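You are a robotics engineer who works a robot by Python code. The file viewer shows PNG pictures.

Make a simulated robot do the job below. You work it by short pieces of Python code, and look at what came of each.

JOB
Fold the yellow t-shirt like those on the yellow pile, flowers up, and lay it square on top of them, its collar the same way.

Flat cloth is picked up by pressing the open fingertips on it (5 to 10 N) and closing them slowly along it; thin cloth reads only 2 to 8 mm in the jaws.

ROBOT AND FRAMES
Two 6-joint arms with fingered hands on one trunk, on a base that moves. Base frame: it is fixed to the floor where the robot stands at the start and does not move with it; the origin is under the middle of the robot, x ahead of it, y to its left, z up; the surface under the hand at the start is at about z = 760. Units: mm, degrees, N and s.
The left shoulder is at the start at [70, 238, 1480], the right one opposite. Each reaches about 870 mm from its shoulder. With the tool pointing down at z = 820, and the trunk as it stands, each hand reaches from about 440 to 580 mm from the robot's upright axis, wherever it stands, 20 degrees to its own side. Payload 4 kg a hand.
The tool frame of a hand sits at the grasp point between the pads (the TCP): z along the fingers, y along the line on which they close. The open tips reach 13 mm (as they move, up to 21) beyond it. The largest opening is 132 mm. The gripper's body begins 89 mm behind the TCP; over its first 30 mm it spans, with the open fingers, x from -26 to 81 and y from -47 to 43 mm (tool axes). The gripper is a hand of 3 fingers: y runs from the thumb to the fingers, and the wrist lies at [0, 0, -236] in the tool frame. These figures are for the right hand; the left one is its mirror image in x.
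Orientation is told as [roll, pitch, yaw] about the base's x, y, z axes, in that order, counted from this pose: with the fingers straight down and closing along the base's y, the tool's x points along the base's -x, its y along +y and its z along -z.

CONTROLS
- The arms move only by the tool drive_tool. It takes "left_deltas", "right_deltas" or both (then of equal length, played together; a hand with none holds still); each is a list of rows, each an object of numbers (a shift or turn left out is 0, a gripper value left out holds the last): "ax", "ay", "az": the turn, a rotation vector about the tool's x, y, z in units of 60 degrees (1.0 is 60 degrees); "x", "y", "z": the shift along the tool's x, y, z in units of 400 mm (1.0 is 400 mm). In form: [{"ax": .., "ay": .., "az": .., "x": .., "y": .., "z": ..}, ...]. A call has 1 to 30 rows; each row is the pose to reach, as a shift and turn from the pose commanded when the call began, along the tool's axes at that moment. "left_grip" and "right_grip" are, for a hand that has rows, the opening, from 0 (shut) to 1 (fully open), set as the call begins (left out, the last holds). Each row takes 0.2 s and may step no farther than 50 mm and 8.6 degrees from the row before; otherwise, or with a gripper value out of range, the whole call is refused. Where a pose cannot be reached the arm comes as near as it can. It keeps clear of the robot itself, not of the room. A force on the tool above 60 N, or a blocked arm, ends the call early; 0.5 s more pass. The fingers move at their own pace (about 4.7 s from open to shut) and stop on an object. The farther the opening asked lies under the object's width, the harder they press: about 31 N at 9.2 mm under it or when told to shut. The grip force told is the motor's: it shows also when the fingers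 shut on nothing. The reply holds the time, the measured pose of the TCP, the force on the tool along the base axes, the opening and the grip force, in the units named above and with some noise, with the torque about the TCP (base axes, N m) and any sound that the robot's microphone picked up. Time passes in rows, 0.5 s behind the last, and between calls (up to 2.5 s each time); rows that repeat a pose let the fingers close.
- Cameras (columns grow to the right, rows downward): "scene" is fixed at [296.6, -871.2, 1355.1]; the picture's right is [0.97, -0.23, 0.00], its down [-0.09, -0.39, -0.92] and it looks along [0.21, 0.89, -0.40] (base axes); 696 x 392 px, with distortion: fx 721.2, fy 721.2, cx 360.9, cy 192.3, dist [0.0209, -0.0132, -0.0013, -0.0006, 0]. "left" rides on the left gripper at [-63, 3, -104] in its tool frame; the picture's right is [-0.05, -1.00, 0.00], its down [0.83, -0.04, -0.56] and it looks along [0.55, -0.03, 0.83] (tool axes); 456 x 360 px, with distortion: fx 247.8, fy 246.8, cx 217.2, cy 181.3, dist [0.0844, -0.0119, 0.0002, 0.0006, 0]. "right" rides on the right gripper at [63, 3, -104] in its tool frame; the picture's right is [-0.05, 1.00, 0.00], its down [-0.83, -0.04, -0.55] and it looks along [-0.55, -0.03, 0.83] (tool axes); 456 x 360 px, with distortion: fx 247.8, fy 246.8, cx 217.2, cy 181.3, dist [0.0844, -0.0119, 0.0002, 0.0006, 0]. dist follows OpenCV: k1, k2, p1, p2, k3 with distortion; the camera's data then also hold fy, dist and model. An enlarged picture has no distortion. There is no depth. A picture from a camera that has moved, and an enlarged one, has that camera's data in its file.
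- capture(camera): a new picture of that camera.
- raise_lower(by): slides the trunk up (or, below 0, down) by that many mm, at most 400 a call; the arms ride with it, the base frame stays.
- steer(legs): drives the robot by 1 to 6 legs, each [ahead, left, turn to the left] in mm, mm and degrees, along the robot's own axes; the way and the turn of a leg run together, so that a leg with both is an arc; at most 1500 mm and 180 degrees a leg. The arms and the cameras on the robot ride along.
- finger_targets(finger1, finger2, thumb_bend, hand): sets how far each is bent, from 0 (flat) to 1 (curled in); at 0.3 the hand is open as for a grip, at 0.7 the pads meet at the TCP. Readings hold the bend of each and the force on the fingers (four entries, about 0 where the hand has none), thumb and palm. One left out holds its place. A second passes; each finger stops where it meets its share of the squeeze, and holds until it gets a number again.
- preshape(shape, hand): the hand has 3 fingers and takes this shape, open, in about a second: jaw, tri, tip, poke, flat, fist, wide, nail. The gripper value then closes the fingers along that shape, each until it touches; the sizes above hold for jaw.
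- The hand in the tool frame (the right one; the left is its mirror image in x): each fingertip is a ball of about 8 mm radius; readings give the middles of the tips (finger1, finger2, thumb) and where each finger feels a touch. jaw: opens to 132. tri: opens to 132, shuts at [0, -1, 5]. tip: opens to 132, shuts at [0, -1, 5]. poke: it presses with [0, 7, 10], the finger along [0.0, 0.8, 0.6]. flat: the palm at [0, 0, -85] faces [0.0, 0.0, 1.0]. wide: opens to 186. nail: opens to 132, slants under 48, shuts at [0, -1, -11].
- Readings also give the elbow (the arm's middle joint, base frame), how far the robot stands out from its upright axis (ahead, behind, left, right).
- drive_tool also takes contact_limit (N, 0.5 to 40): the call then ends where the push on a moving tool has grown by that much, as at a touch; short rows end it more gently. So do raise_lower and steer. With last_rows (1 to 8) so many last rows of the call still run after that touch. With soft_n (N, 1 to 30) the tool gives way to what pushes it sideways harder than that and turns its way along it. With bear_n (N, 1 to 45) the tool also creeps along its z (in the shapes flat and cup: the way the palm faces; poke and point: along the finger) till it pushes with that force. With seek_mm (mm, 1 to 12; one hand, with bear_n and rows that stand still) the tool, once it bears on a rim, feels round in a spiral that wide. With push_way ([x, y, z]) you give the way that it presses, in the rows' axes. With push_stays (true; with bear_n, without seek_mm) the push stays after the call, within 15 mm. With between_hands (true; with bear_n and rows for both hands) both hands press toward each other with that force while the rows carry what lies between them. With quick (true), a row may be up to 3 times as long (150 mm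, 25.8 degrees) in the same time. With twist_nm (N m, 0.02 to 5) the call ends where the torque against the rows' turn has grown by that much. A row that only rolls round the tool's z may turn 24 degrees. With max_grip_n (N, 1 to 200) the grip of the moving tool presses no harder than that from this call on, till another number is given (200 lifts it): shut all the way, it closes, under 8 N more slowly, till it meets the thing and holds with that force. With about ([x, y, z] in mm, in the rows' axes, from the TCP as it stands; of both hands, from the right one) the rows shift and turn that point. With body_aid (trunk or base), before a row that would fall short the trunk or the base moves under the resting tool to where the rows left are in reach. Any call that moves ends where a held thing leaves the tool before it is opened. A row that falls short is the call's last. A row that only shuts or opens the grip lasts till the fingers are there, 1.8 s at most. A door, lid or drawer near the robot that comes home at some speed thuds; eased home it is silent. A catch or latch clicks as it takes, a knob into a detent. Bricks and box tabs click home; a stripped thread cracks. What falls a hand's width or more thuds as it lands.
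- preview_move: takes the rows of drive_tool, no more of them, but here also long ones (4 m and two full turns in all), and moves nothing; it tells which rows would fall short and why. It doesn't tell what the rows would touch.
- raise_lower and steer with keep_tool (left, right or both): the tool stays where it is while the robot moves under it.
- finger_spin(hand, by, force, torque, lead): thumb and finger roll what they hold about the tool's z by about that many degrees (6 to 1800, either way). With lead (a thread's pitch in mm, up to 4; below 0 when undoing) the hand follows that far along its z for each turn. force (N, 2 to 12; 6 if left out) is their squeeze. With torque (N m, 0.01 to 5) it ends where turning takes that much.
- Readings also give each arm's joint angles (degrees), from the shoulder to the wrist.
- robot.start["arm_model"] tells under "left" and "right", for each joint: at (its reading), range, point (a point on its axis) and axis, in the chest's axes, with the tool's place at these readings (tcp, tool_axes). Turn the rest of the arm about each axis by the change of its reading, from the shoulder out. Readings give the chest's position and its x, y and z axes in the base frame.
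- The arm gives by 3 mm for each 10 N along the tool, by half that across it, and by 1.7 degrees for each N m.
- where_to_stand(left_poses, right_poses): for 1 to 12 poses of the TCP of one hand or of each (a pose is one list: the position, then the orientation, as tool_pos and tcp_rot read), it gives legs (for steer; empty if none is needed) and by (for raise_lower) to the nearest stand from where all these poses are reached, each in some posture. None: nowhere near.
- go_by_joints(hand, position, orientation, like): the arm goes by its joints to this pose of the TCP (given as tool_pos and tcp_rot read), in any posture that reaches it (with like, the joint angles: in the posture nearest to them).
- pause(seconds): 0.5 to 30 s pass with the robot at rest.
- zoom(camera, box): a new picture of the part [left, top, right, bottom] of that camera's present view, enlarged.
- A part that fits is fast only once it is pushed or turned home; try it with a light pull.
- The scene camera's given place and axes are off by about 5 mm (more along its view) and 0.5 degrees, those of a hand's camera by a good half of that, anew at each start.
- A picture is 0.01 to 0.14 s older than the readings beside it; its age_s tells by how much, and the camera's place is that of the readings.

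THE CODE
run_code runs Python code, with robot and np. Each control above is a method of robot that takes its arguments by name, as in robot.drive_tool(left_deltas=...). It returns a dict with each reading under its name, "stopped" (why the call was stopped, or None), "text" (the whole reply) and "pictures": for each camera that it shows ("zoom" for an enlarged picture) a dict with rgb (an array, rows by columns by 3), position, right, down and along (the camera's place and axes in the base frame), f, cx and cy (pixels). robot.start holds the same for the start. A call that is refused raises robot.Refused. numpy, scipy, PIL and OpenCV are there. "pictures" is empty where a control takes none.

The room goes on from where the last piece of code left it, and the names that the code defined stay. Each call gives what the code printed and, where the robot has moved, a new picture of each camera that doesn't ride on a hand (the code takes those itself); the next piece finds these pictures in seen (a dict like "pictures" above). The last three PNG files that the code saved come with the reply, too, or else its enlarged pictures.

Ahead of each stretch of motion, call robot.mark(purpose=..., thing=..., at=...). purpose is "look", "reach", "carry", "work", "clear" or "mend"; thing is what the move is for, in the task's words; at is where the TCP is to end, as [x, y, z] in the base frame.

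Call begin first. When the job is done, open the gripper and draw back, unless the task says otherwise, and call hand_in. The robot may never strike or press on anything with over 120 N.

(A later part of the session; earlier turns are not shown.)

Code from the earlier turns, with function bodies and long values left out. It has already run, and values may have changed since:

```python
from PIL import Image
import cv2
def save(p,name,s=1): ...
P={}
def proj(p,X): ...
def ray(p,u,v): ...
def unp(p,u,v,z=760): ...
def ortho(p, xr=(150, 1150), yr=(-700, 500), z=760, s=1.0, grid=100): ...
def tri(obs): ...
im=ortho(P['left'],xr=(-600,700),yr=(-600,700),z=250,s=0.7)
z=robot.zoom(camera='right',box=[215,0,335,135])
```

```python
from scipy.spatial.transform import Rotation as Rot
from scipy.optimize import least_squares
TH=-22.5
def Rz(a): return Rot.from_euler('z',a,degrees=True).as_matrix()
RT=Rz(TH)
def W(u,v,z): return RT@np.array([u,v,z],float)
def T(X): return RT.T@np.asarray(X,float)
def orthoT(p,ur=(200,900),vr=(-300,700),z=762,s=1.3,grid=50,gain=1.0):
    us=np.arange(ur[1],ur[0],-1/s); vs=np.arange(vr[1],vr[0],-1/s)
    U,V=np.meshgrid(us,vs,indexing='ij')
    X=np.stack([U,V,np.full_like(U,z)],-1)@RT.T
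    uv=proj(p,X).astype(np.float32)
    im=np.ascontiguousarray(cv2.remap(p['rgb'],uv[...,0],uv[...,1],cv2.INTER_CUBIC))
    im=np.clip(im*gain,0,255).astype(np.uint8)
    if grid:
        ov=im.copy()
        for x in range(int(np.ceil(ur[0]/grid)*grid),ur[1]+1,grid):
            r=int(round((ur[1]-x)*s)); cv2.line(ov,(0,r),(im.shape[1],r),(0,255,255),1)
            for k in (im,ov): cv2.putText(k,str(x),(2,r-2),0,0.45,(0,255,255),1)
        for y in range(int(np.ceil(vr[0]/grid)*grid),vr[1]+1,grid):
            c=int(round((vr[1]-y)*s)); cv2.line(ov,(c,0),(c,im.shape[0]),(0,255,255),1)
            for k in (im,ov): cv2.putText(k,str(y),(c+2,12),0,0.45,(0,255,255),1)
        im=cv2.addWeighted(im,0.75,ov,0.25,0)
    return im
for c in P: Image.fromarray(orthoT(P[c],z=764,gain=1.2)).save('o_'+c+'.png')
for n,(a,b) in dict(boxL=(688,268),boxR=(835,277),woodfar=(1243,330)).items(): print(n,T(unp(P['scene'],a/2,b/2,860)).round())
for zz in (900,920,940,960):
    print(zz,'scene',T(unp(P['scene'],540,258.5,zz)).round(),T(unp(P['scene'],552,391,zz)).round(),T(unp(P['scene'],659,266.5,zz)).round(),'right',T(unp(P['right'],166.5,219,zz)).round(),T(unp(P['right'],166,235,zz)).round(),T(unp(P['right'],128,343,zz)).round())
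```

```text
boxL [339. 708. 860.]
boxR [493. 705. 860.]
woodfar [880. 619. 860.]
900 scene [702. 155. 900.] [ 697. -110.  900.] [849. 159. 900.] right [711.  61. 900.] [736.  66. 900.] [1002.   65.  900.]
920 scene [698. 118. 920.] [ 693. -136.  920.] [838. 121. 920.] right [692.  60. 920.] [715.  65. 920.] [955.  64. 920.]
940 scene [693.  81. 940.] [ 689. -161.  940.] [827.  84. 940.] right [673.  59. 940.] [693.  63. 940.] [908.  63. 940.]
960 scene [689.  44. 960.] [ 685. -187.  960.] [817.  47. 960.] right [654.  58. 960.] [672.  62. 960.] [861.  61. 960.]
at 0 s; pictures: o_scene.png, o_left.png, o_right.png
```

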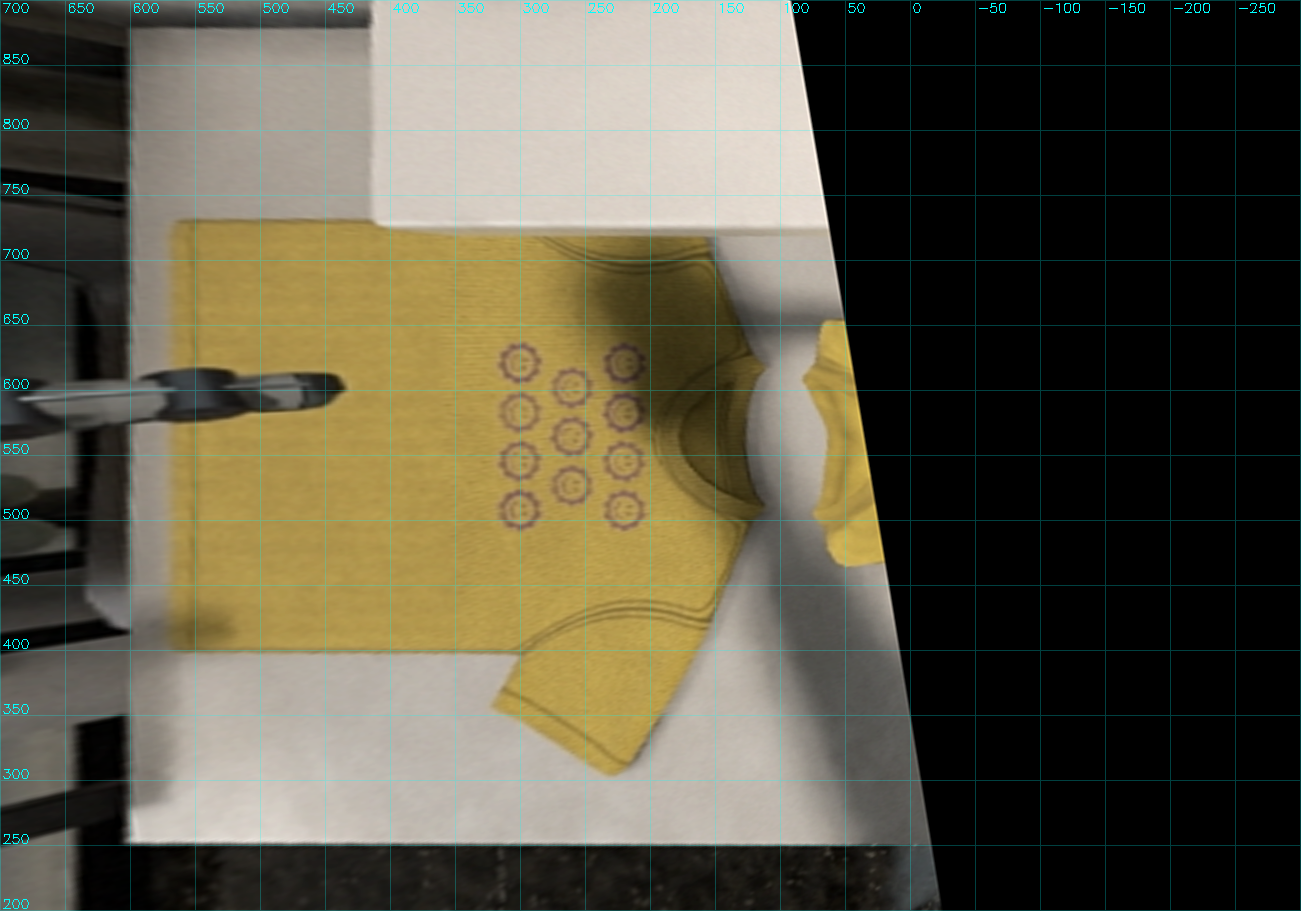

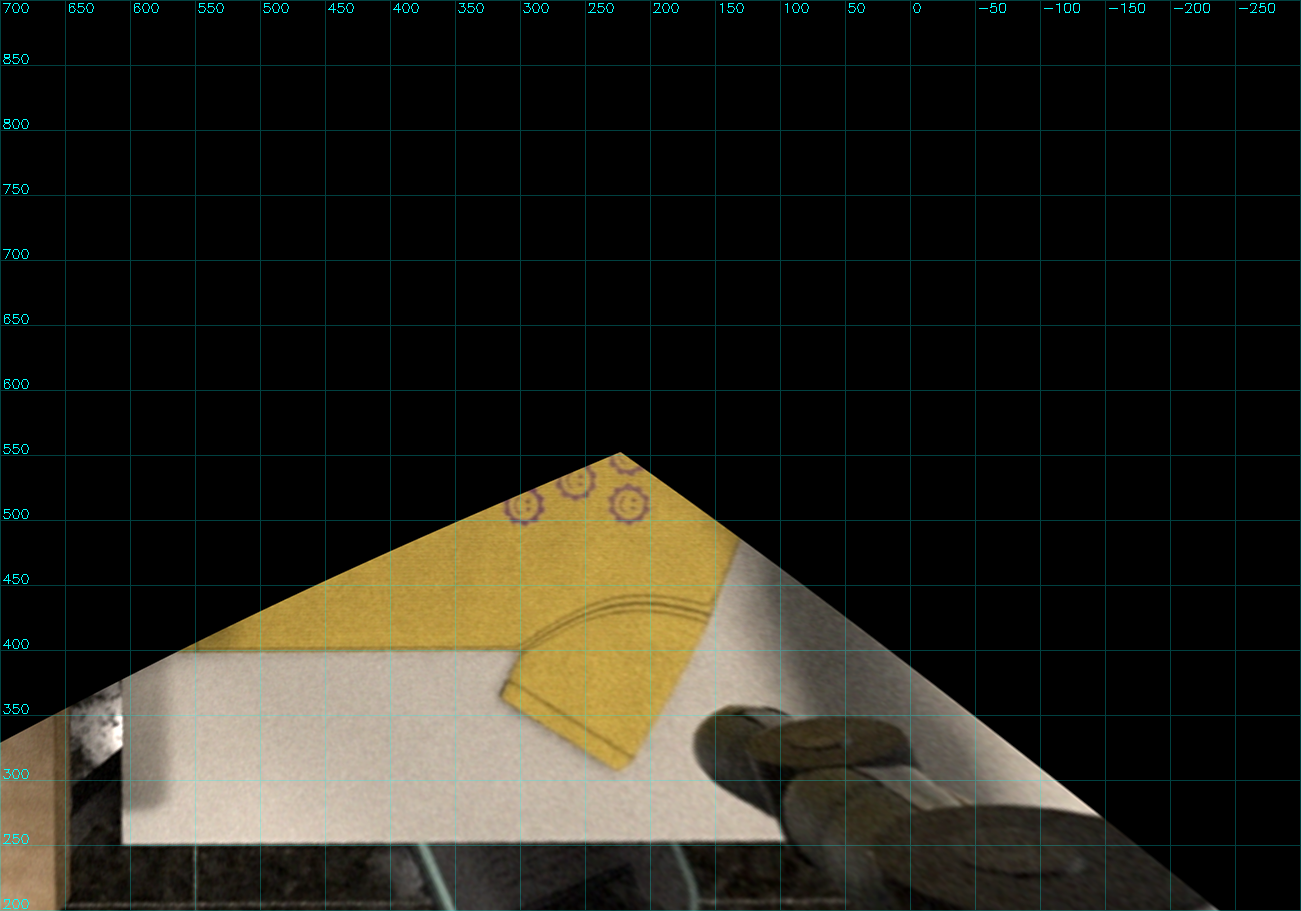

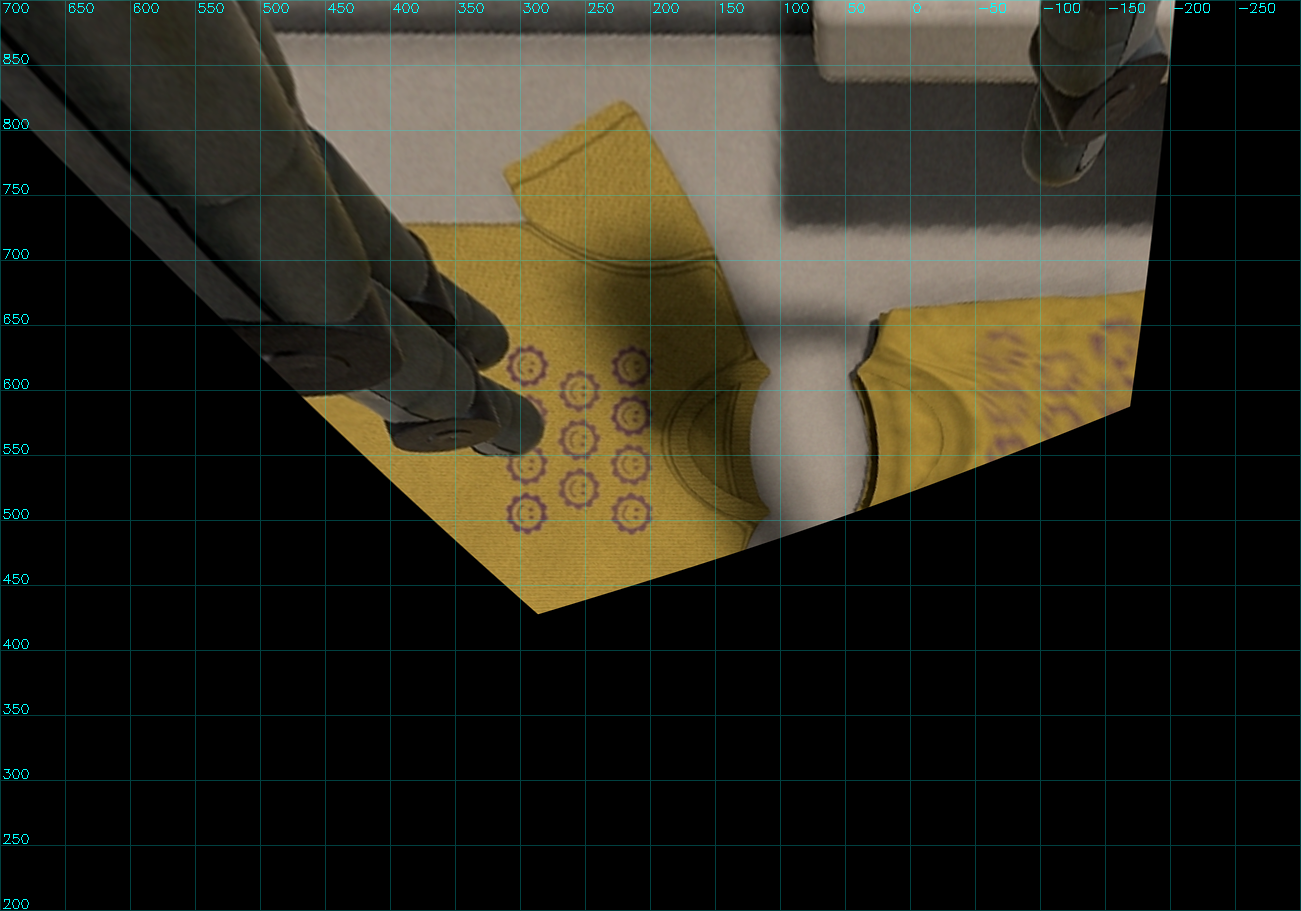

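```python
AM=robot.start['arm_model']
def fk_chest(h,q):
    m=AM[h]; R=np.eye(3); t=np.zeros(3); pts=[]
    for i in range(7):
        p=np.array(m['point'][i]); pts.append(R@p+t)
        a=np.array(m['axis'][i])
        if np.linalg.norm(a)<0.5: continue
        Ri=Rot.from_rotvec(a/np.linalg.norm(a)*np.radians(q[i]-m['at'][i])).as_matrix()
        t=R@(p-Ri@p)+t; R=R@Ri
    return R@np.array(m['tcp'])+t, R@np.array(m['tool_axes']).T, pts
IDX=[0,1,3,4,5,6]
def ik(h,pos,Rm,stand,q0=None):
    # pos,Rm in table frame; stand=(u,v,heading rel. table, chest z)
    Rc=Rz(stand[2]); c=np.array([stand[0],stand[1],stand[3]])+Rc@np.array([2.5,0,0])
    pc=Rc.T@(np.array(pos)-c); Rt=Rc.T@Rm
    m=AM[h]; lo=np.array([m['range'][i][0] for i in IDX]); hi=np.array([m['range'][i][1] for i in IDX])
    def full(x):
        q=np.zeros(7); q[IDX]=x; return q
    def f(x):
        p,R,_=fk_chest(h,full(x)); return np.r_[p-pc,Rot.from_matrix(R@Rt.T).as_rotvec()*300]
    if q0 is None: q0=[30,5,0,70,0,-90,0]
    x0=np.clip(np.array(q0,float)[IDX],lo+.1,hi-.1)
    s=least_squares(f,x0,bounds=(lo,hi))
    q=full(s.x); _,_,pts=fk_chest(h,q)
    return q,np.linalg.norm(s.fun),[Rc@p+c for p in pts]
R0=np.diag([-1.,1,-1])
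def ori(yaw=-90,tu=0,tv=0):
    # table frame: yaw about z, then fingers lean toward +u by tu, toward +v by tv
    return Rot.from_euler('x',tv,degrees=True).as_matrix()@Rot.from_euler('y',-tu,degrees=True).as_matrix()@Rz(yaw)@R0
print(ori(-90,30,0).round(2), ori(-90,0,30).round(2))
def show(h,pos,Rm,stand,q0=None):
    q,e,pts=ik(h,pos,Rm,stand,q0); print(h[0],np.round(pos),'err %.1f'%e,'q',q.round(0),'elbow',pts[3].round(0)); return q
for st in [(10,345,0,1250),(10,345,0,1180),(60,345,0,1250),(60,345,0,1300)]:
    print(st)
    for h,v in (('left',545),('right',150)):
        show(h,[655,v,773],ori(),st)
        show(h,[655,v,830],ori(),st)
        show(h,[655,v,1140],ori(tu=40),st)
        show(h,[320,v,780],ori(tu=40),st)
        show(h,[320,v,780],ori(tu=15),st)
```

```text
[[-0.    0.87  0.5 ]
 [ 1.    0.    0.  ]
 [-0.    0.5  -0.87]] [[-0.    1.    0.  ]
 [ 0.87  0.    0.5 ]
 [ 0.5   0.   -0.87]]
(10, 345, 0, 1250)
l [655 545 773] err 0.0 q [ 50.  -4.   0.  34.  -2. -84.   3.] elbow [ 345.  562. 1071.]
l [655 545 830] err 0.0 q [ 49.  -4.   0.  47.  -3. -96.   3.] elbow [ 339.  561. 1062.]
l [ 655  545 1140] err 0.0 q [  47.   -8.    0.  106.   -9. -112.   -2.] elbow [ 330.  537. 1055.]
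l [320 545 780] err 0.0 q [-50. -17.   0. 134.  -0. -44. -17.] elbow [-136.  487. 1030.]
l [320 545 780] err 0.0 q [-31. -17.   0. 134. -12. -87. -12.] elbow [-50. 486. 972.]
r [655 150 773] err 0.0 q [ 51.  -4.   0.  33.  -3. -84.   3.] elbow [ 345.  130. 1072.]
r [655 150 830] err 0.0 q [ 49.  -4.   0.  47.  -3. -96.   3.] elbow [ 339.  132. 1063.]
r [ 655  150 1140] err 0.0 q [  47.   -9.    0.  105.  -10. -112.   -3.] elbow [ 330.  159. 1056.]
r [320 150 780] err 0.0 q [-50. -20.   0. 134.  -0. -44. -20.] elbow [-133.  218. 1034.]
r [320 150 780] err 0.0 q [-31. -20.   0. 134. -14. -86. -14.] elbow [-49. 218. 977.]
(10, 345, 0, 1180)
l [655 545 773] err 0.0 q [ 49.  -4.   0.  49.  -3. -98.   3.] elbow [339. 560. 993.]
l [655 545 830] err 0.0 q [  51.   -4.    0.   56.   -3. -107.    2.] elbow [ 345.  559. 1002.]
l [ 655  545 1140] err 18.1 q [  56.   -8.    0.  101.   -9. -115.   -2.] elbow [ 359.  536. 1029.]
l [320 545 780] err 14.2 q [-51. -23.   0. 144.   1. -53. -24.] elbow [-131.  457.  971.]
l [320 545 780] err 4.1 q [ -26.  -23.    0.  144.  -17. -101.  -19.] elbow [-24. 457. 902.]
r [655 150 773] err 0.0 q [ 49.  -5.   0.  49.  -3. -98.   3.] elbow [339. 132. 994.]
r [655 150 830] err 0.0 q [  51.   -5.    0.   56.   -3. -107.    3.] elbow [ 345.  133. 1002.]
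r [ 655  150 1140] err 17.2 q [  56.  -10.    0.  101.  -11. -115.   -2.] elbow [ 358.  160. 1030.]
r [320 150 780] err 16.4 q [-51. -23.   0. 144.   2. -53. -24.] elbow [-131.  232.  971.]
r [320 150 780] err 8.8 q [ -26.  -23.    0.  144.  -17. -101.  -19.] elbow [-23. 232. 902.]
(60, 345, 0, 1250)
l [655 545 773] err 0.0 q [ 35.  -4.   0.  60.  -3. -96.   2.] elbow [ 338.  558. 1008.]
l [655 545 830] err 0.0 q [  36.   -5.    0.   69.   -4. -105.    2.] elbow [ 343.  556. 1012.]
l [ 655  545 1140] err 14.1 q [  40.  -13.    0.  117.  -15. -115.   -7.] elbow [ 353.  513. 1031.]
l [320 545 780] err 0.0 q [-60. -19.   0. 136.   6. -36. -23.] elbow [-120.  479. 1074.]
l [320 545 780] err 0.0 q [-42. -22.   0. 139. -12. -81. -16.] elbow [ -48.  465. 1008.]
r [655 150 773] err 0.0 q [ 35.  -5.   0.  60.  -4. -96.   2.] elbow [ 339.  134. 1008.]
r [655 150 830] err 0.0 q [  37.   -5.    0.   68.   -4. -105.    2.] elbow [ 343.  137. 1013.]
r [ 655  150 1140] err 12.4 q [  40.  -14.    0.  117.  -17. -115.   -8.] elbow [ 353.  186. 1034.]
r [320 150 780] err 0.0 q [-61. -22.   0. 136.   7. -36. -27.] elbow [-116.  227. 1079.]
r [320 150 780] err 2.8 q [-42. -23.   0. 139. -12. -80. -17.] elbow [ -46.  232. 1011.]
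(60, 345, 0, 1300)
l [655 545 773] err 0.0 q [ 36.  -4.   0.  49.  -3. -86.   3.] elbow [ 343.  560. 1062.]
l [655 545 830] err 0.0 q [ 35.  -4.   0.  61.  -3. -97.   2.] elbow [ 339.  558. 1058.]
l [ 655  545 1140] err 0.0 q [  34.  -11.    0.  118.  -12. -112.   -6.] elbow [ 330.  522. 1057.]
l [320 545 780] err 0.0 q [-56. -13.   0. 126.   3. -30. -16.] elbow [-114.  508. 1102.]
l [320 545 780] err 0.0 q [-41. -15.   0. 130.  -9. -73. -10.] elbow [ -52.  497. 1048.]
r [655 150 773] err 0.0 q [ 37.  -5.   0.  49.  -4. -86.   3.] elbow [ 343.  132. 1062.]
r [655 150 830] err 0.0 q [ 35.  -5.   0.  61.  -4. -97.   2.] elbow [ 339.  135. 1058.]
r [ 655  150 1140] err 0.0 q [  34.  -13.    0.  118.  -14. -112.   -6.] elbow [ 328.  177. 1058.]
r [320 150 780] err 0.0 q [-56. -16.   0. 126.   3. -30. -18.] elbow [-112.  192. 1104.]
r [320 150 780] err 0.0 q [-41. -18.   0. 130. -10. -73. -12.] elbow [ -50.  205. 1052.]
at 0 s; pictures: none, as the robot has not moved
```

```python
from scipy.spatial.transform import Slerp
LAST=robot.start
def pose(h,r=None):
    r=r or LAST
    return T(r[h+'_tool_pos']), RT.T@Rot.from_euler('xyz',r[h+'_tcp_rot'],degrees=True).as_matrix()@R0
def rows_of(h,poses):
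    p0,Rr=pose(h); out=[]
    for p,R in poses:
        d=Rr.T@(np.asarray(p)-p0)/400; a=np.degrees(Rot.from_matrix(Rr.T@R).as_rotvec())/60
        out.append(dict(x=float(d[0]),y=float(d[1]),z=float(d[2]),ax=float(a[0]),ay=float(a[1]),az=float(a[2])))
    return out
def ease(n,e=0.25):
    t=np.linspace(0,1,400); v=np.clip(np.minimum(t,1-t)/e,0,1)*0.85+0.15; s=np.cumsum(v); s=(s-s[0])/(s[-1]-s[0])
    return np.interp(np.arange(1,n+1)/n,t,s)
def line(h,p,R,n,start=None):
    p0,Rr=start or pose(h); sl=Slerp([0,1],Rot.from_matrix([Rr,R]))
    return [(p0+(np.asarray(p,float)-p0)*s,sl(min(s,1)).as_matrix()) for s in ease(n)]
def stand(r=None):
    r=r or LAST; x,y,hd=r['robot x, y, heading']; u,v,_=T([x,y,0]); return (u,v,hd-TH,r['chest position'][2])
def rep(r=None):
    r=r or LAST
    print('t',r['t'],'stopped',r['stopped'],'stand',np.round(stand(r),1))
    for h in ('left','right'):
        p,R=pose(h,r)
        print(' ',h[0],p.round(1),'z-axis',R[:,2].round(2),'y-axis',R[:,1].round(2),'F',T(r[h+'_contact_force']).round(1),'w',r[h+'_gripper_width'],'g',r[h+'_finger_force'],'q',np.round(r[h+'_joint angles']).astype(int).tolist())
def go(L=None,R=None,**k):
    global LAST
    if L is not None: k['left_deltas']=rows_of('left',L)
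    if R is not None: k['right_deltas']=rows_of('right',R)
    LAST=robot.drive_tool(**k); rep(); return LAST
def prev(L=None,R=None):
    k={}
    if L is not None: k['left_deltas']=rows_of('left',L)
    if R is not None: k['right_deltas']=rows_of('right',R)
    print(robot.preview_move(**k)['text'])
def cap(c):
    P[c]=robot.capture(camera=c)['pictures'][c]; return P[c]
Rg=ori(-90+22.5)
L=line('left',T([545,200,1060]),Rg,14); R=line('right',T([545,-195,1060]),Rg,14)
prev(L,R)
robot.mark(purpose='reach',thing='yellow t-shirt',at=[545,-195,1060])
r=go(L,R); print(r['text'])
save(cap('right'),'right.png',2); save(cap('left'),'left.png',2)
Image.fromarray(orthoT(P['right'],ur=(250,800),vr=(-450,250),z=790,s=1.6,gain=1.2)).save('o_right.png')
```

```text
every row is in reach
left fingertips at the last pose, as now bent (base frame): [[618.0, 188.0, 1056.0], [618.0, 212.0, 1056.0], [469.0, 200.0, 1057.0]]
right fingertips at the last pose, as now bent (base frame): [[618.0, -184.0, 1056.0], [618.0, -208.0, 1056.0], [469.0, -195.0, 1057.0]]
t 4.0 stopped None stand [1.3000e+00 1.1000e+00 2.2300e+01 1.4796e+03]
  l [ 426.1  392.8 1061.3] z-axis [-0.  0. -1.] y-axis [ 0.92  0.38 -0.  ] F [-0.1 -0.   0. ] w 131.9 g 0.1 q [26, -6, 0, 86, -6, -112, 0]
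  r [ 577.4   27.5 1061.1] z-axis [-0. -0. -1.] y-axis [ 0.92  0.39 -0.  ] F [-0.  -0.2  0.1] w 131.9 g 0.0 q [26, -7, 0, 86, -7, -112, 0]
t: 4.0
left_tool_pos: [544.0, 199.8, 1061.3]
left_tcp_rot: [-0.1, 0.1, -89.9]
left_contact_force: [-0.1, 0.0, 0.0]
left_moment: [0.01, -0.01, -0.01]
left_gripper_width: 131.9
left_finger_force: 0.1
left_shape: jaw
left_bend: [0.3, 0.3, 0.3]
left_finger forces: [0.0, 0.1, 0.0, 0.0, 0.0, 0.0]
left_fingertips: [[-12.0, 74.3, 5.0], [12.3, 73.5, 4.8], [-0.1, -75.1, 3.6]]
left_joint angles: [26.2, -5.9, 0.0, 86.1, -5.8, -112.3, 0.5]
left_elbow: [238.0, 205.0, 1207.0]
right_tool_pos: [544.0, -195.6, 1061.1]
right_tcp_rot: [-0.1, -0.2, -89.7]
right_contact_force: [-0.1, -0.2, 0.1]
right_moment: [0.03, -0.02, 0.01]
right_gripper_width: 131.9
right_finger_force: 0.0
right_shape: jaw
right_bend: [0.3, 0.3, 0.3]
right_finger forces: [0.0, 0.0, 0.0, 0.0, 0.0, 0.0]
right_fingertips: [[12.1, 73.9, 4.8], [-12.2, 74.3, 4.8], [0.1, -75.2, 4.2]]
right_joint angles: [26.2, -6.6, 0.0, 86.0, -6.6, -112.2, 0.2]
right_elbow: [238.0, -201.0, 1208.0]
left joints allow a turn about the tool's z of: [170.0, -170.0]
right joints allow a turn about the tool's z of: [170.0, -170.0]
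trunk travel left (down, up): [-926.0, 14.0]
robot x, y, heading: [1.6, 0.5, -0.2]
stands out: [630.0, 240.0, 300.0, 300.0]
chest position: [4.2, 0.0, 1479.6]
chest axes: [[1.0, 0.0, -0.0028], [0.0, 1.0, 0.0], [0.0028, 0.0, 1.0]]
at 4 s; pictures: scene, right.png, left.png, o_right.png
```

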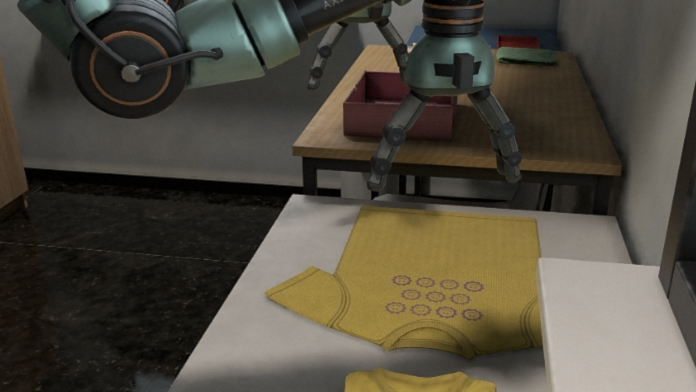

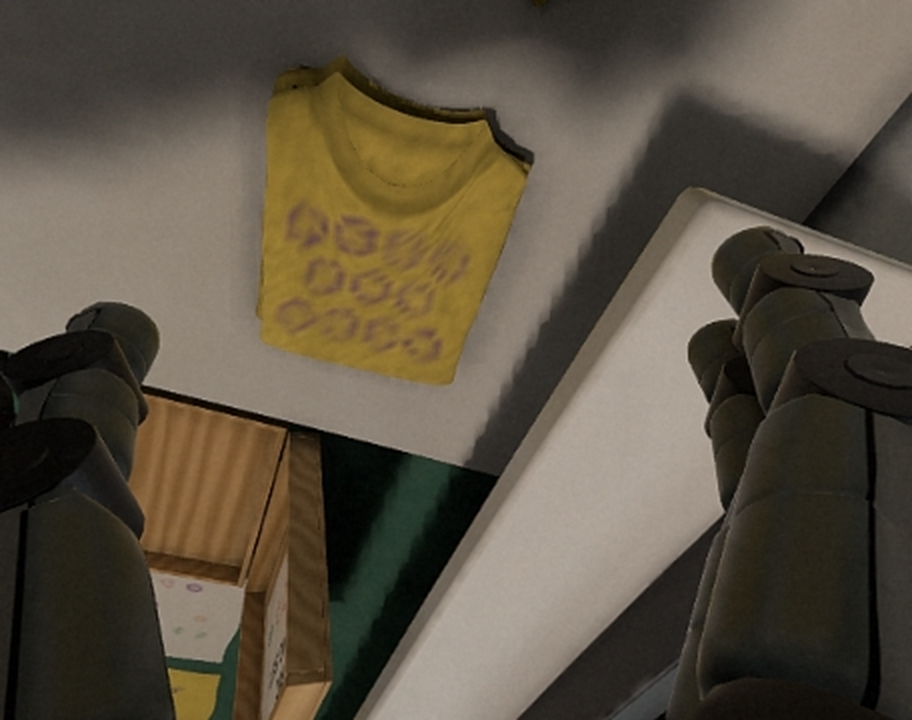

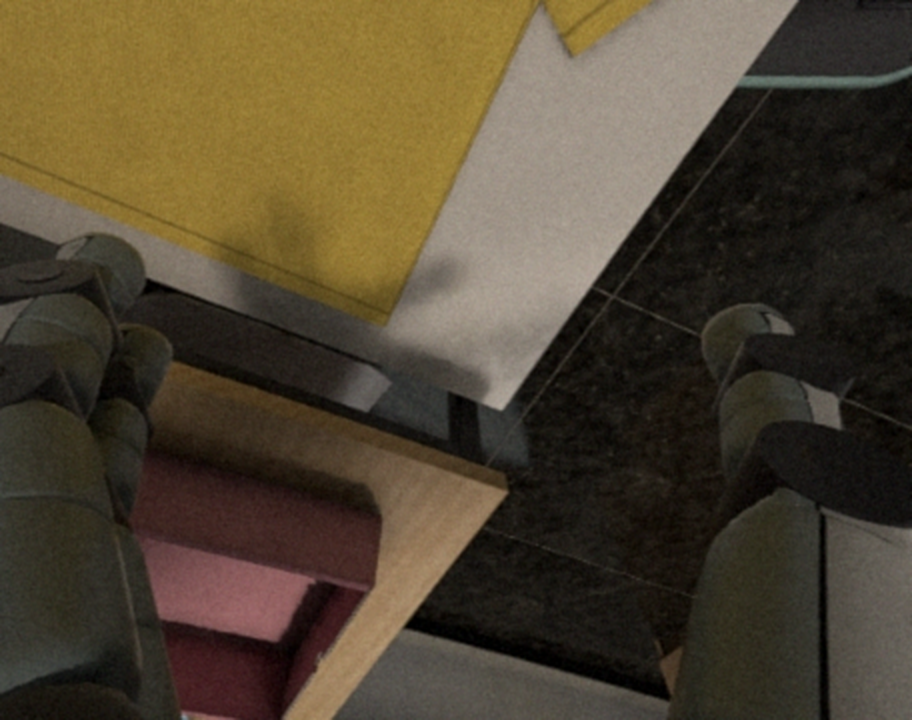

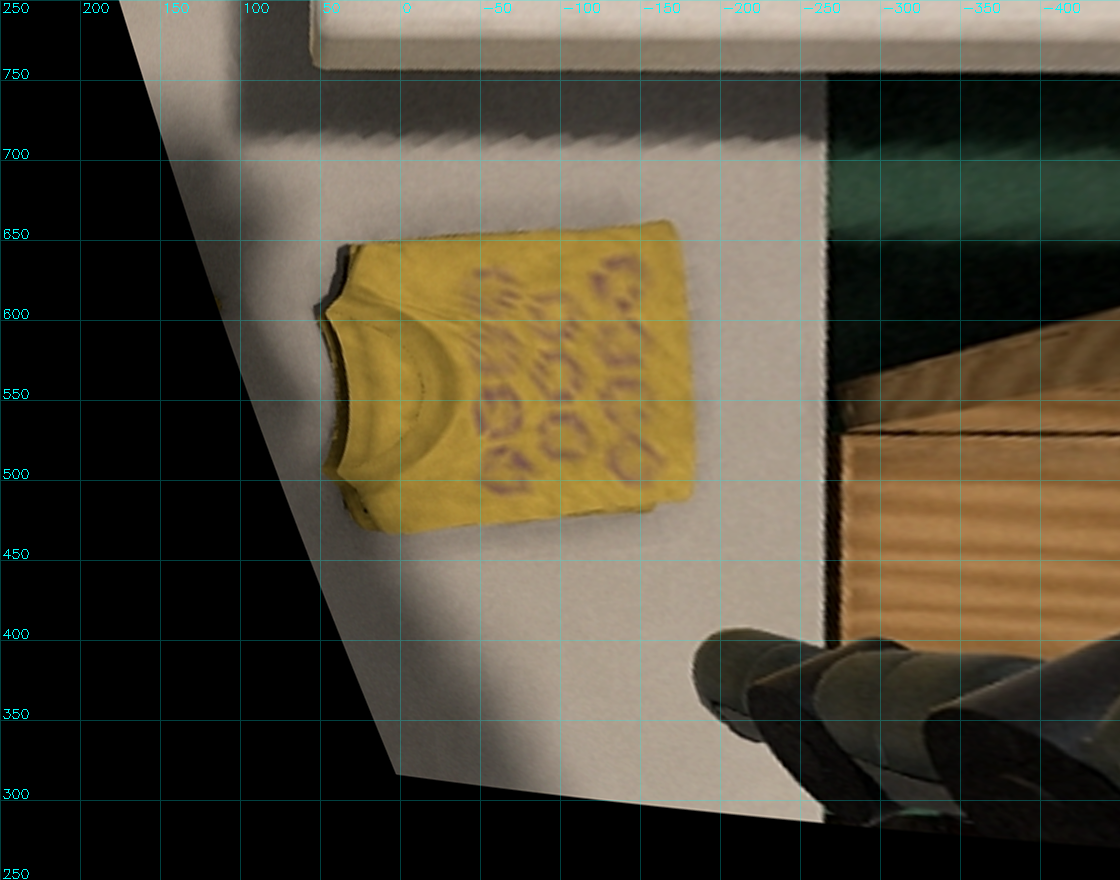

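```python
PILE0=P['right']; SC0=seen['scene']; LEFT0=P['left']
z=robot.zoom(camera='right',box=[100,15,300,205]); ZP=z['pictures']['zoom']; save(ZP,'z1.png',2.2)
print(ZP['rgb'].shape)
z=robot.zoom(camera='scene',box=[320,320,520,392]); ZS=z['pictures']['zoom']; save(ZS,'z2.png',1.5)
Image.fromarray(orthoT(LEFT0,z=763,gain=1.2)).save('z3.png')
for n,a,b in [('collar far',(922/2,744/2),(486/2,121/2)),('collar near',(760/2,737/2),(337/2,72/2)),('corner far',(988/2,766/2),(530/2,170/2))]:
    X,e=tri([(SC0,*a),(PILE0,*b)]); print(n,T(X).round(1),e)
```

```text
(360, 456, 3)
collar far [608.3  46.5 790.9] [array([-1.7,  0.1]), array([1.5, 0.5])]
collar near [507.9  39.2 789.8] [array([-1.9, -0.4]), array([1.9, 0.7])]
corner far [649.   28.7 793.3] [array([-1.2,  0.2]), array([1. , 0.3])]
at 4 s; pictures: z1.png, z2.png, z3.png
```

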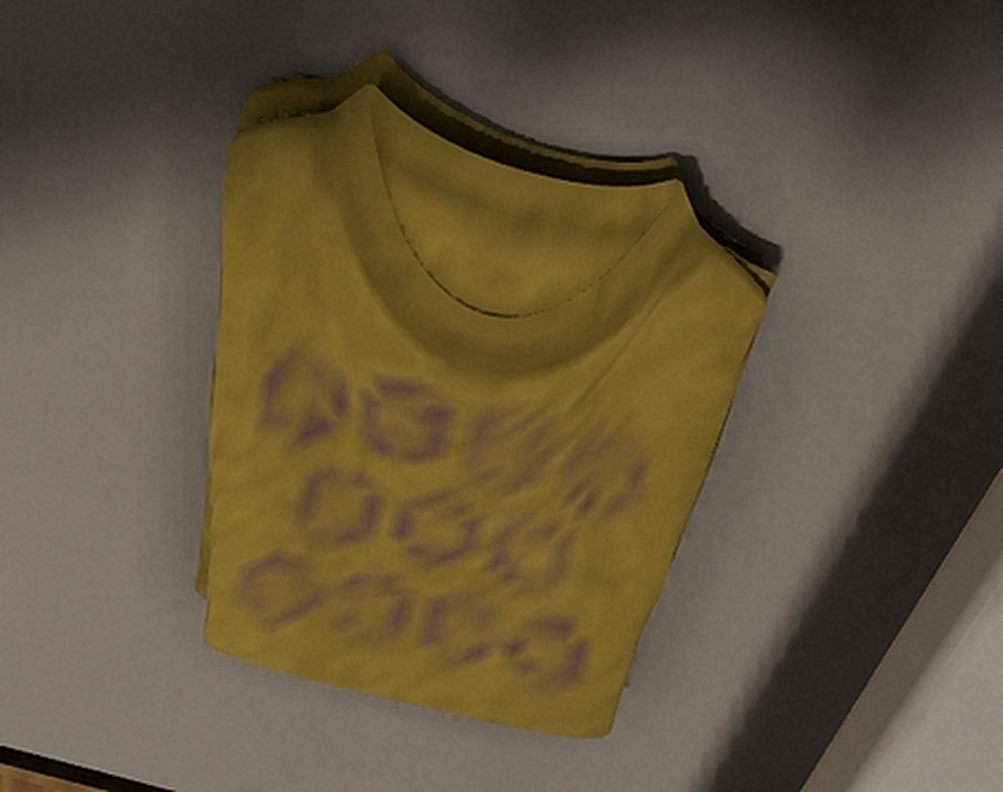

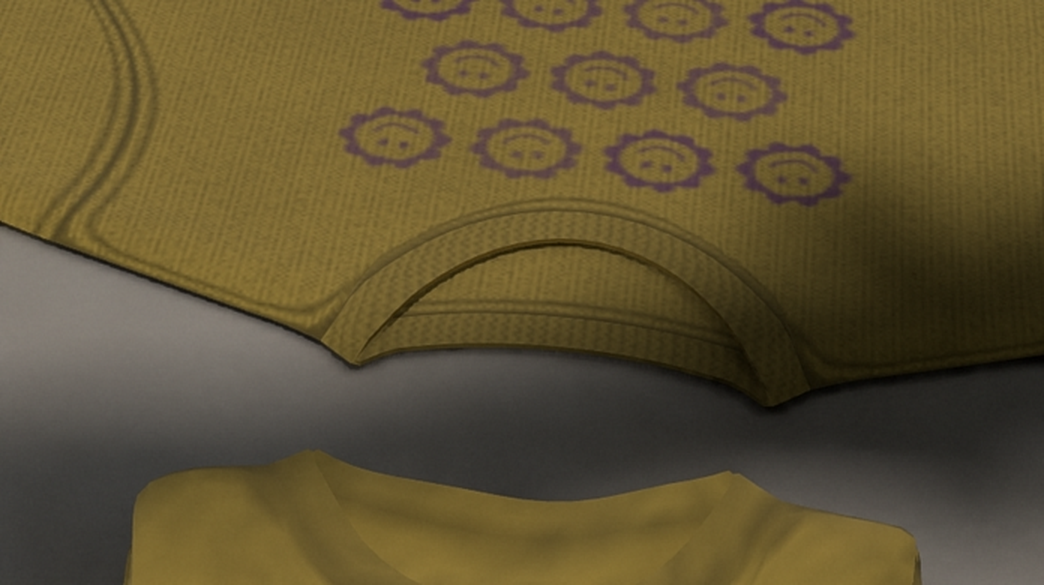

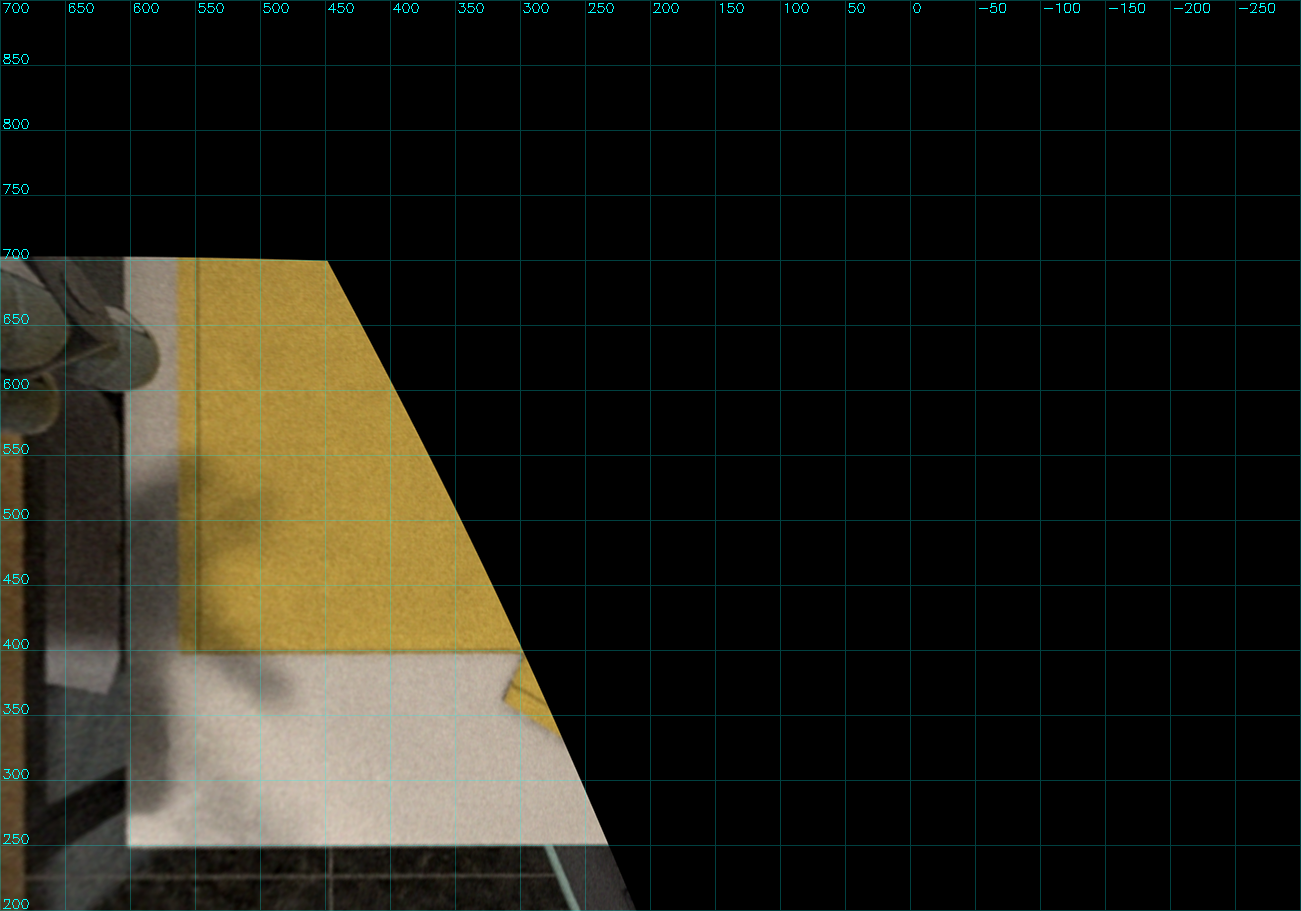

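```python
np.set_printoptions(suppress=True)
def leg_to(u,v,hd):
    s=stand(); d=Rz(-s[2])@np.array([u-s[0],v-s[1],0]); th=hd-s[2]
    k=1 if abs(th)<1e-3 else np.radians(th/2)/np.sin(np.radians(th/2))
    a=Rz(-th/2)@d*k
    return [float(a[0]),float(a[1]),float(th)]
leg=leg_to(15,348,0); print(leg)
robot.mark(purpose='reach',thing='yellow t-shirt',at=W(654,160,780).round().tolist())
LAST=robot.steer(legs=[leg]); rep()
save(cap('right'),'right.png',2); save(cap('left'),'left.png',2)
```

```text
[81.05280202898557, 339.86658408699725, -22.3]
t 6.1 stopped None stand [  11.6  348.9    0.  1479.6]
  l [ 556.1  550.9 1060.1] z-axis [-0. -0. -1.] y-axis [ 1.  0. -0.] F [-0.   0.1  0.2] w 131.9 g 0.1 q [26, -6, 0, 86, -6, -112, 0]
  r [ 556.6  156.  1060.7] z-axis [-0. -0. -1.] y-axis [ 1. -0. -0.] F [-0.2  0.1 -0.1] w 131.9 g 0.0 q [26, -6, 0, 86, -6, -112, 1]
at 6 s; pictures: scene, right.png, left.png
```

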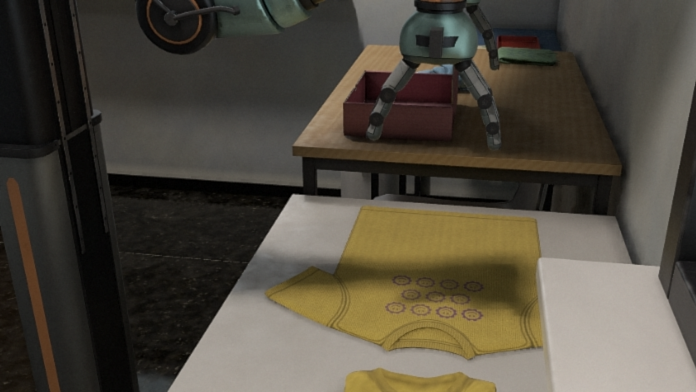

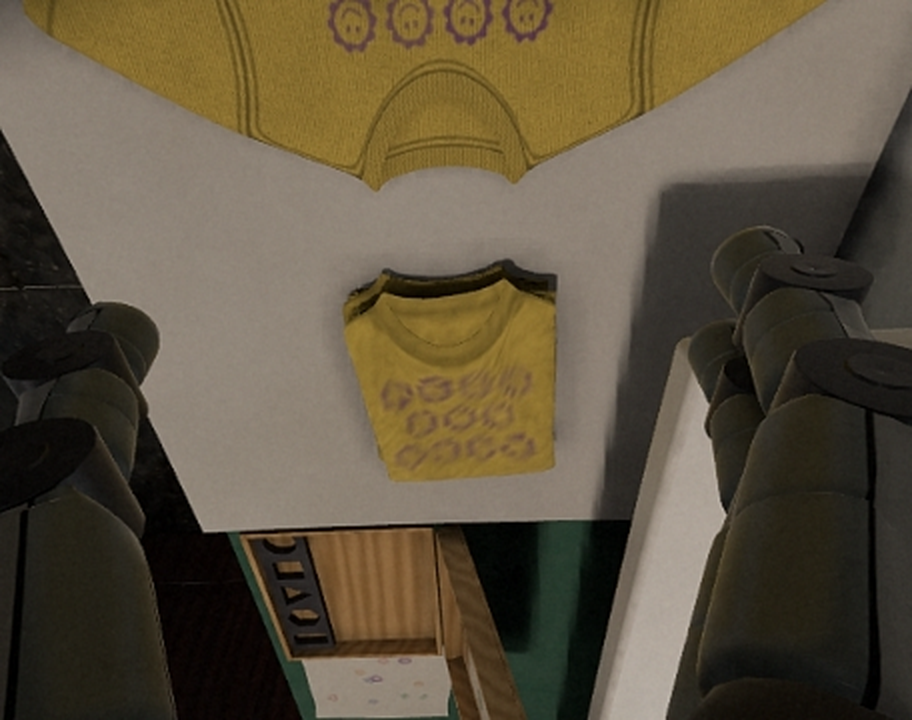

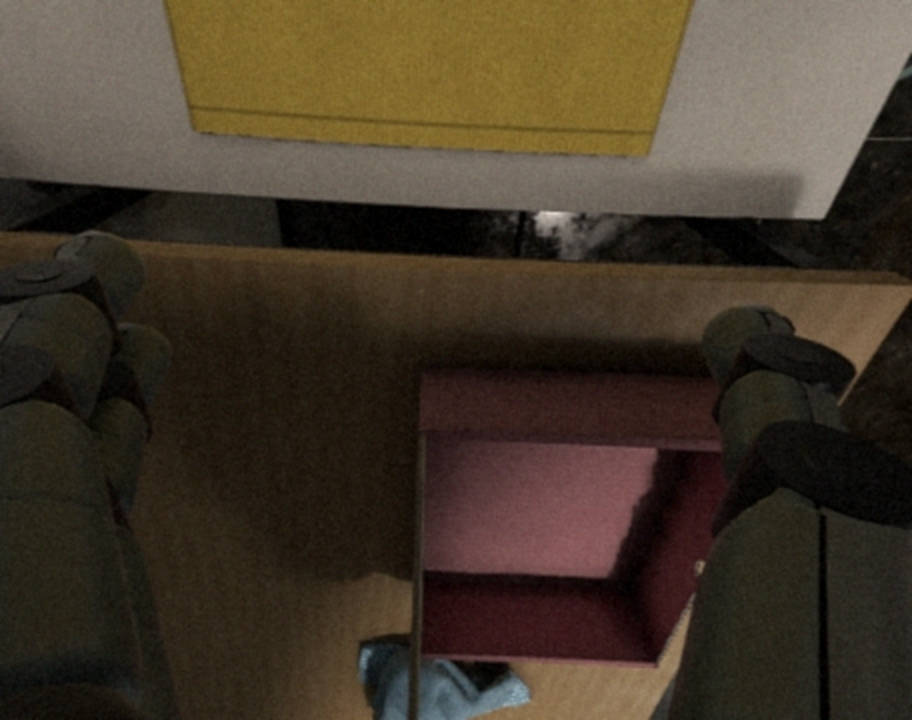

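```python
PILE1=P['right']; LEFT1=P['left']; SC1=seen['scene']
Image.fromarray(orthoT(PILE1,ur=(280,850),vr=(-250,300),z=763,s=1.8,gain=1.2)).save('z1.png')
Image.fromarray(orthoT(LEFT1,ur=(280,850),vr=(400,750),z=763,s=1.8,gain=1.2)).save('z2.png')
print('hem near',T(tri([(LEFT1,648/2,155/2),(LEFT0,386/2,325/2),(SC1,723/2,413/2)])[0]))
print('wood corner',T(tri([(LEFT0,507/2,491/2),(SC1,587/2,293/2)])[0]))
for n,a,b in [('collar far',(505/2,279/2),(486/2,121/2)),('collar near',(383/2,292/2),(337/2,72/2)),('fold far',(553/2,470/2),(452/2,384/2)),('fold near',(390/2,480/2),(262/2,342/2))]:
    X,e=tri([(PILE1,*a),(PILE0,*b)]); print(n,T(X).round(1),e, T(unp(PILE1,*a,790)).round(),T(unp(PILE0,*b,790)).round())
```

```text
hem near [398.41790946 558.39654907 766.77501283]
wood corner [253.0931409  612.7188045  863.14558578]
collar far [606.4  46.4 791.3] [array([-0.2,  0. ]), array([0.2, 0.1])] [607.  46. 790.] [606.  46. 790.]
collar near [505.7  39.  789.2] [array([-0.2,  0. ]), array([0.3, 0.1])] [506.  39. 790.] [505.  39. 790.]
fold far [ 657.  -153.6  812.6] [array([0.3, 0.1]), array([-0.3, -0.2])] [ 663. -177.  790.] [ 664. -169.  790.]
fold near [ 490.2 -179.8  794.1] [array([ 0.3, -0. ]), array([-0.4, -0.1])] [ 489. -184.  790.] [ 490. -183.  790.]
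at 6 s; pictures: z1.png, z2.png
```

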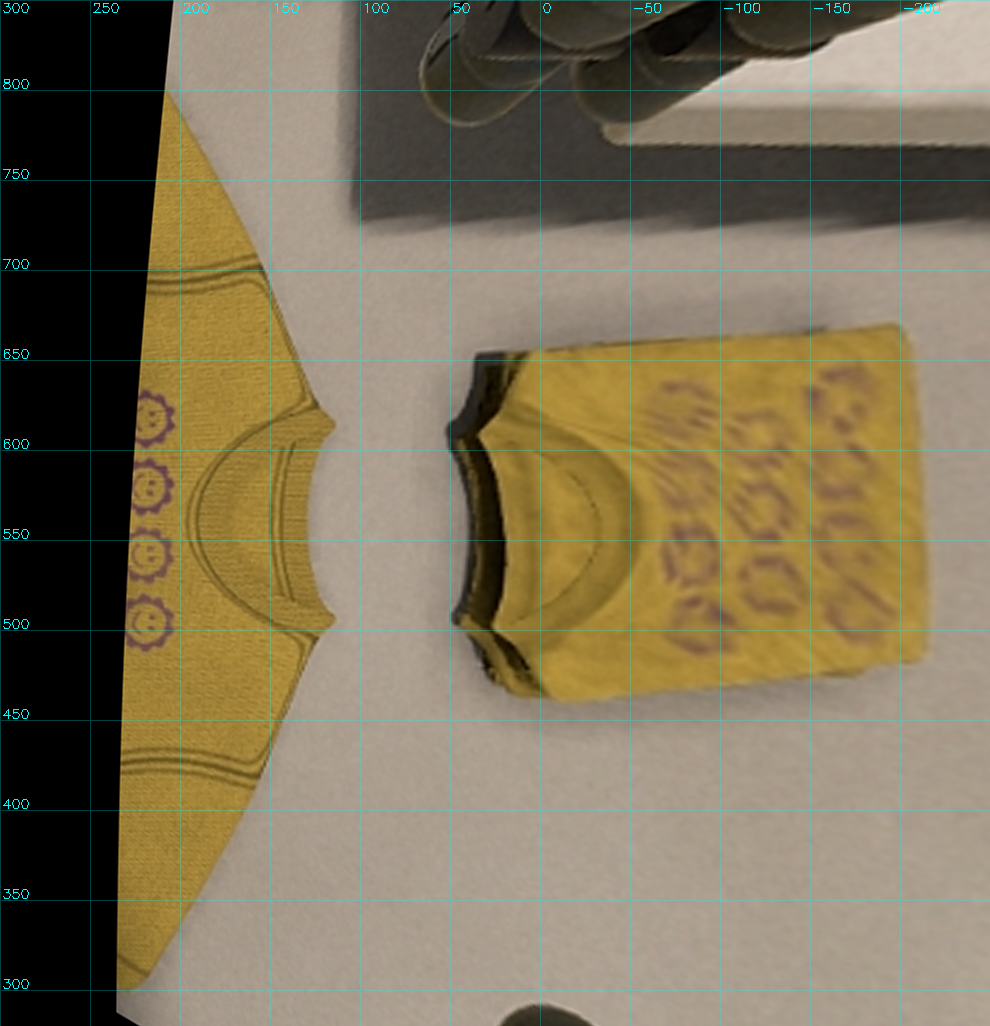

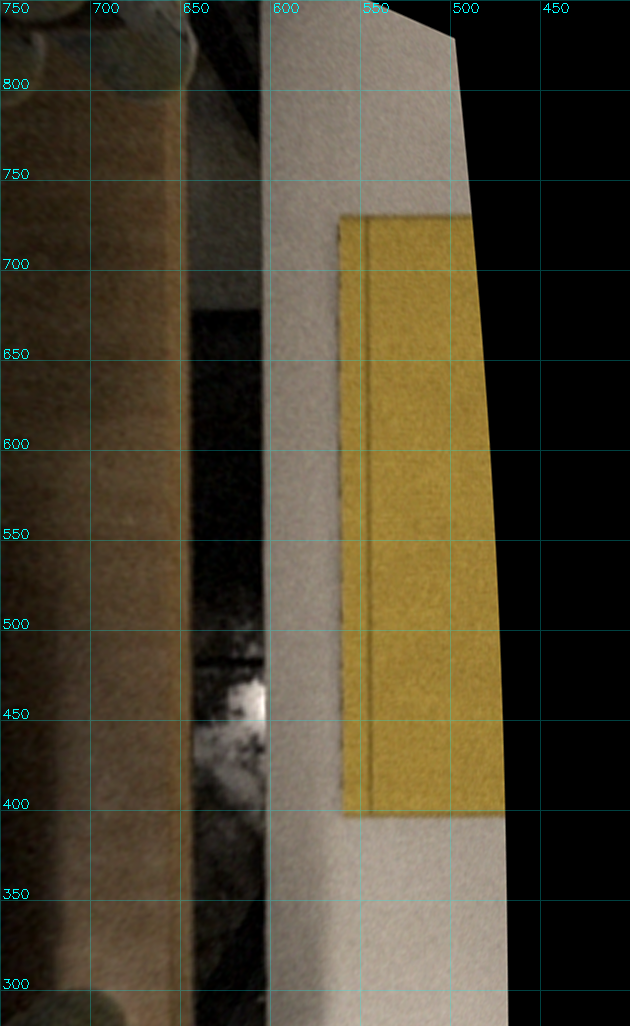

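```python
LAST=robot.raise_lower(by=-225); rep()
L=line('left',[653.5,538,798],ori(),12); R=line('right',[650.5,163,798],ori(),12)
prev(L,R)
r=go(L,R,left_grip=0.39,right_grip=0.39)
print(r['left_fingertips'],r['right_fingertips'],r['left_bend'])
save(cap('right'),'right.png',2); save(cap('left'),'left.png',2)
```

```text
t 9.4 stopped None stand [  11.3  349.     0.  1254.2]
  l [554.8 547.6 837.2] z-axis [-0.  0. -1.] y-axis [ 1.  0. -0.] F [-0.1 -0.1  0. ] w 131.9 g 0.0 q [26, -6, 0, 86, -6, -112, 0]
  r [554.7 152.6 836.9] z-axis [-0.  0. -1.] y-axis [ 1. -0. -0.] F [-0.2  0.   0.1] w 131.9 g 0.1 q [26, -7, 0, 86, -6, -112, 1]
every row is in reach
left fingertips at the last pose, as now bent (base frame): [[874.0, 208.0, 792.0], [883.0, 230.0, 792.0], [741.0, 276.0, 793.0]]
right fingertips at the last pose, as now bent (base frame): [[737.0, -115.0, 792.0], [728.0, -137.0, 792.0], [595.0, -70.0, 793.0]]
t 12.5 stopped None stand [  11.3  349.     0.  1254.2]
  l [654.  538.2 796.9] z-axis [-0.  0. -1.] y-axis [ 1.  0. -0.] F [-0.2 -0.2  0. ] w 50.7 g 0.0 q [47, -5, 0, 44, -3, -91, 4]
  r [650.8 162.9 796.4] z-axis [-0.  0. -1.] y-axis [ 1. -0. -0.] F [-0.3 -0.1  0. ] w 50.7 g 0.0 q [46, -5, 0, 46, -4, -92, 4]
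[[-11.5, 33.6, 5.6], [12.3, 33.3, 5.0], [-0.2, -35.1, 4.0]] [[11.9, 34.3, 4.5], [-11.8, 33.4, 4.5], [0.2, -34.4, 4.8]] [0.55, 0.55, 0.55]
at 12 s; pictures: scene, right.png, left.png
```

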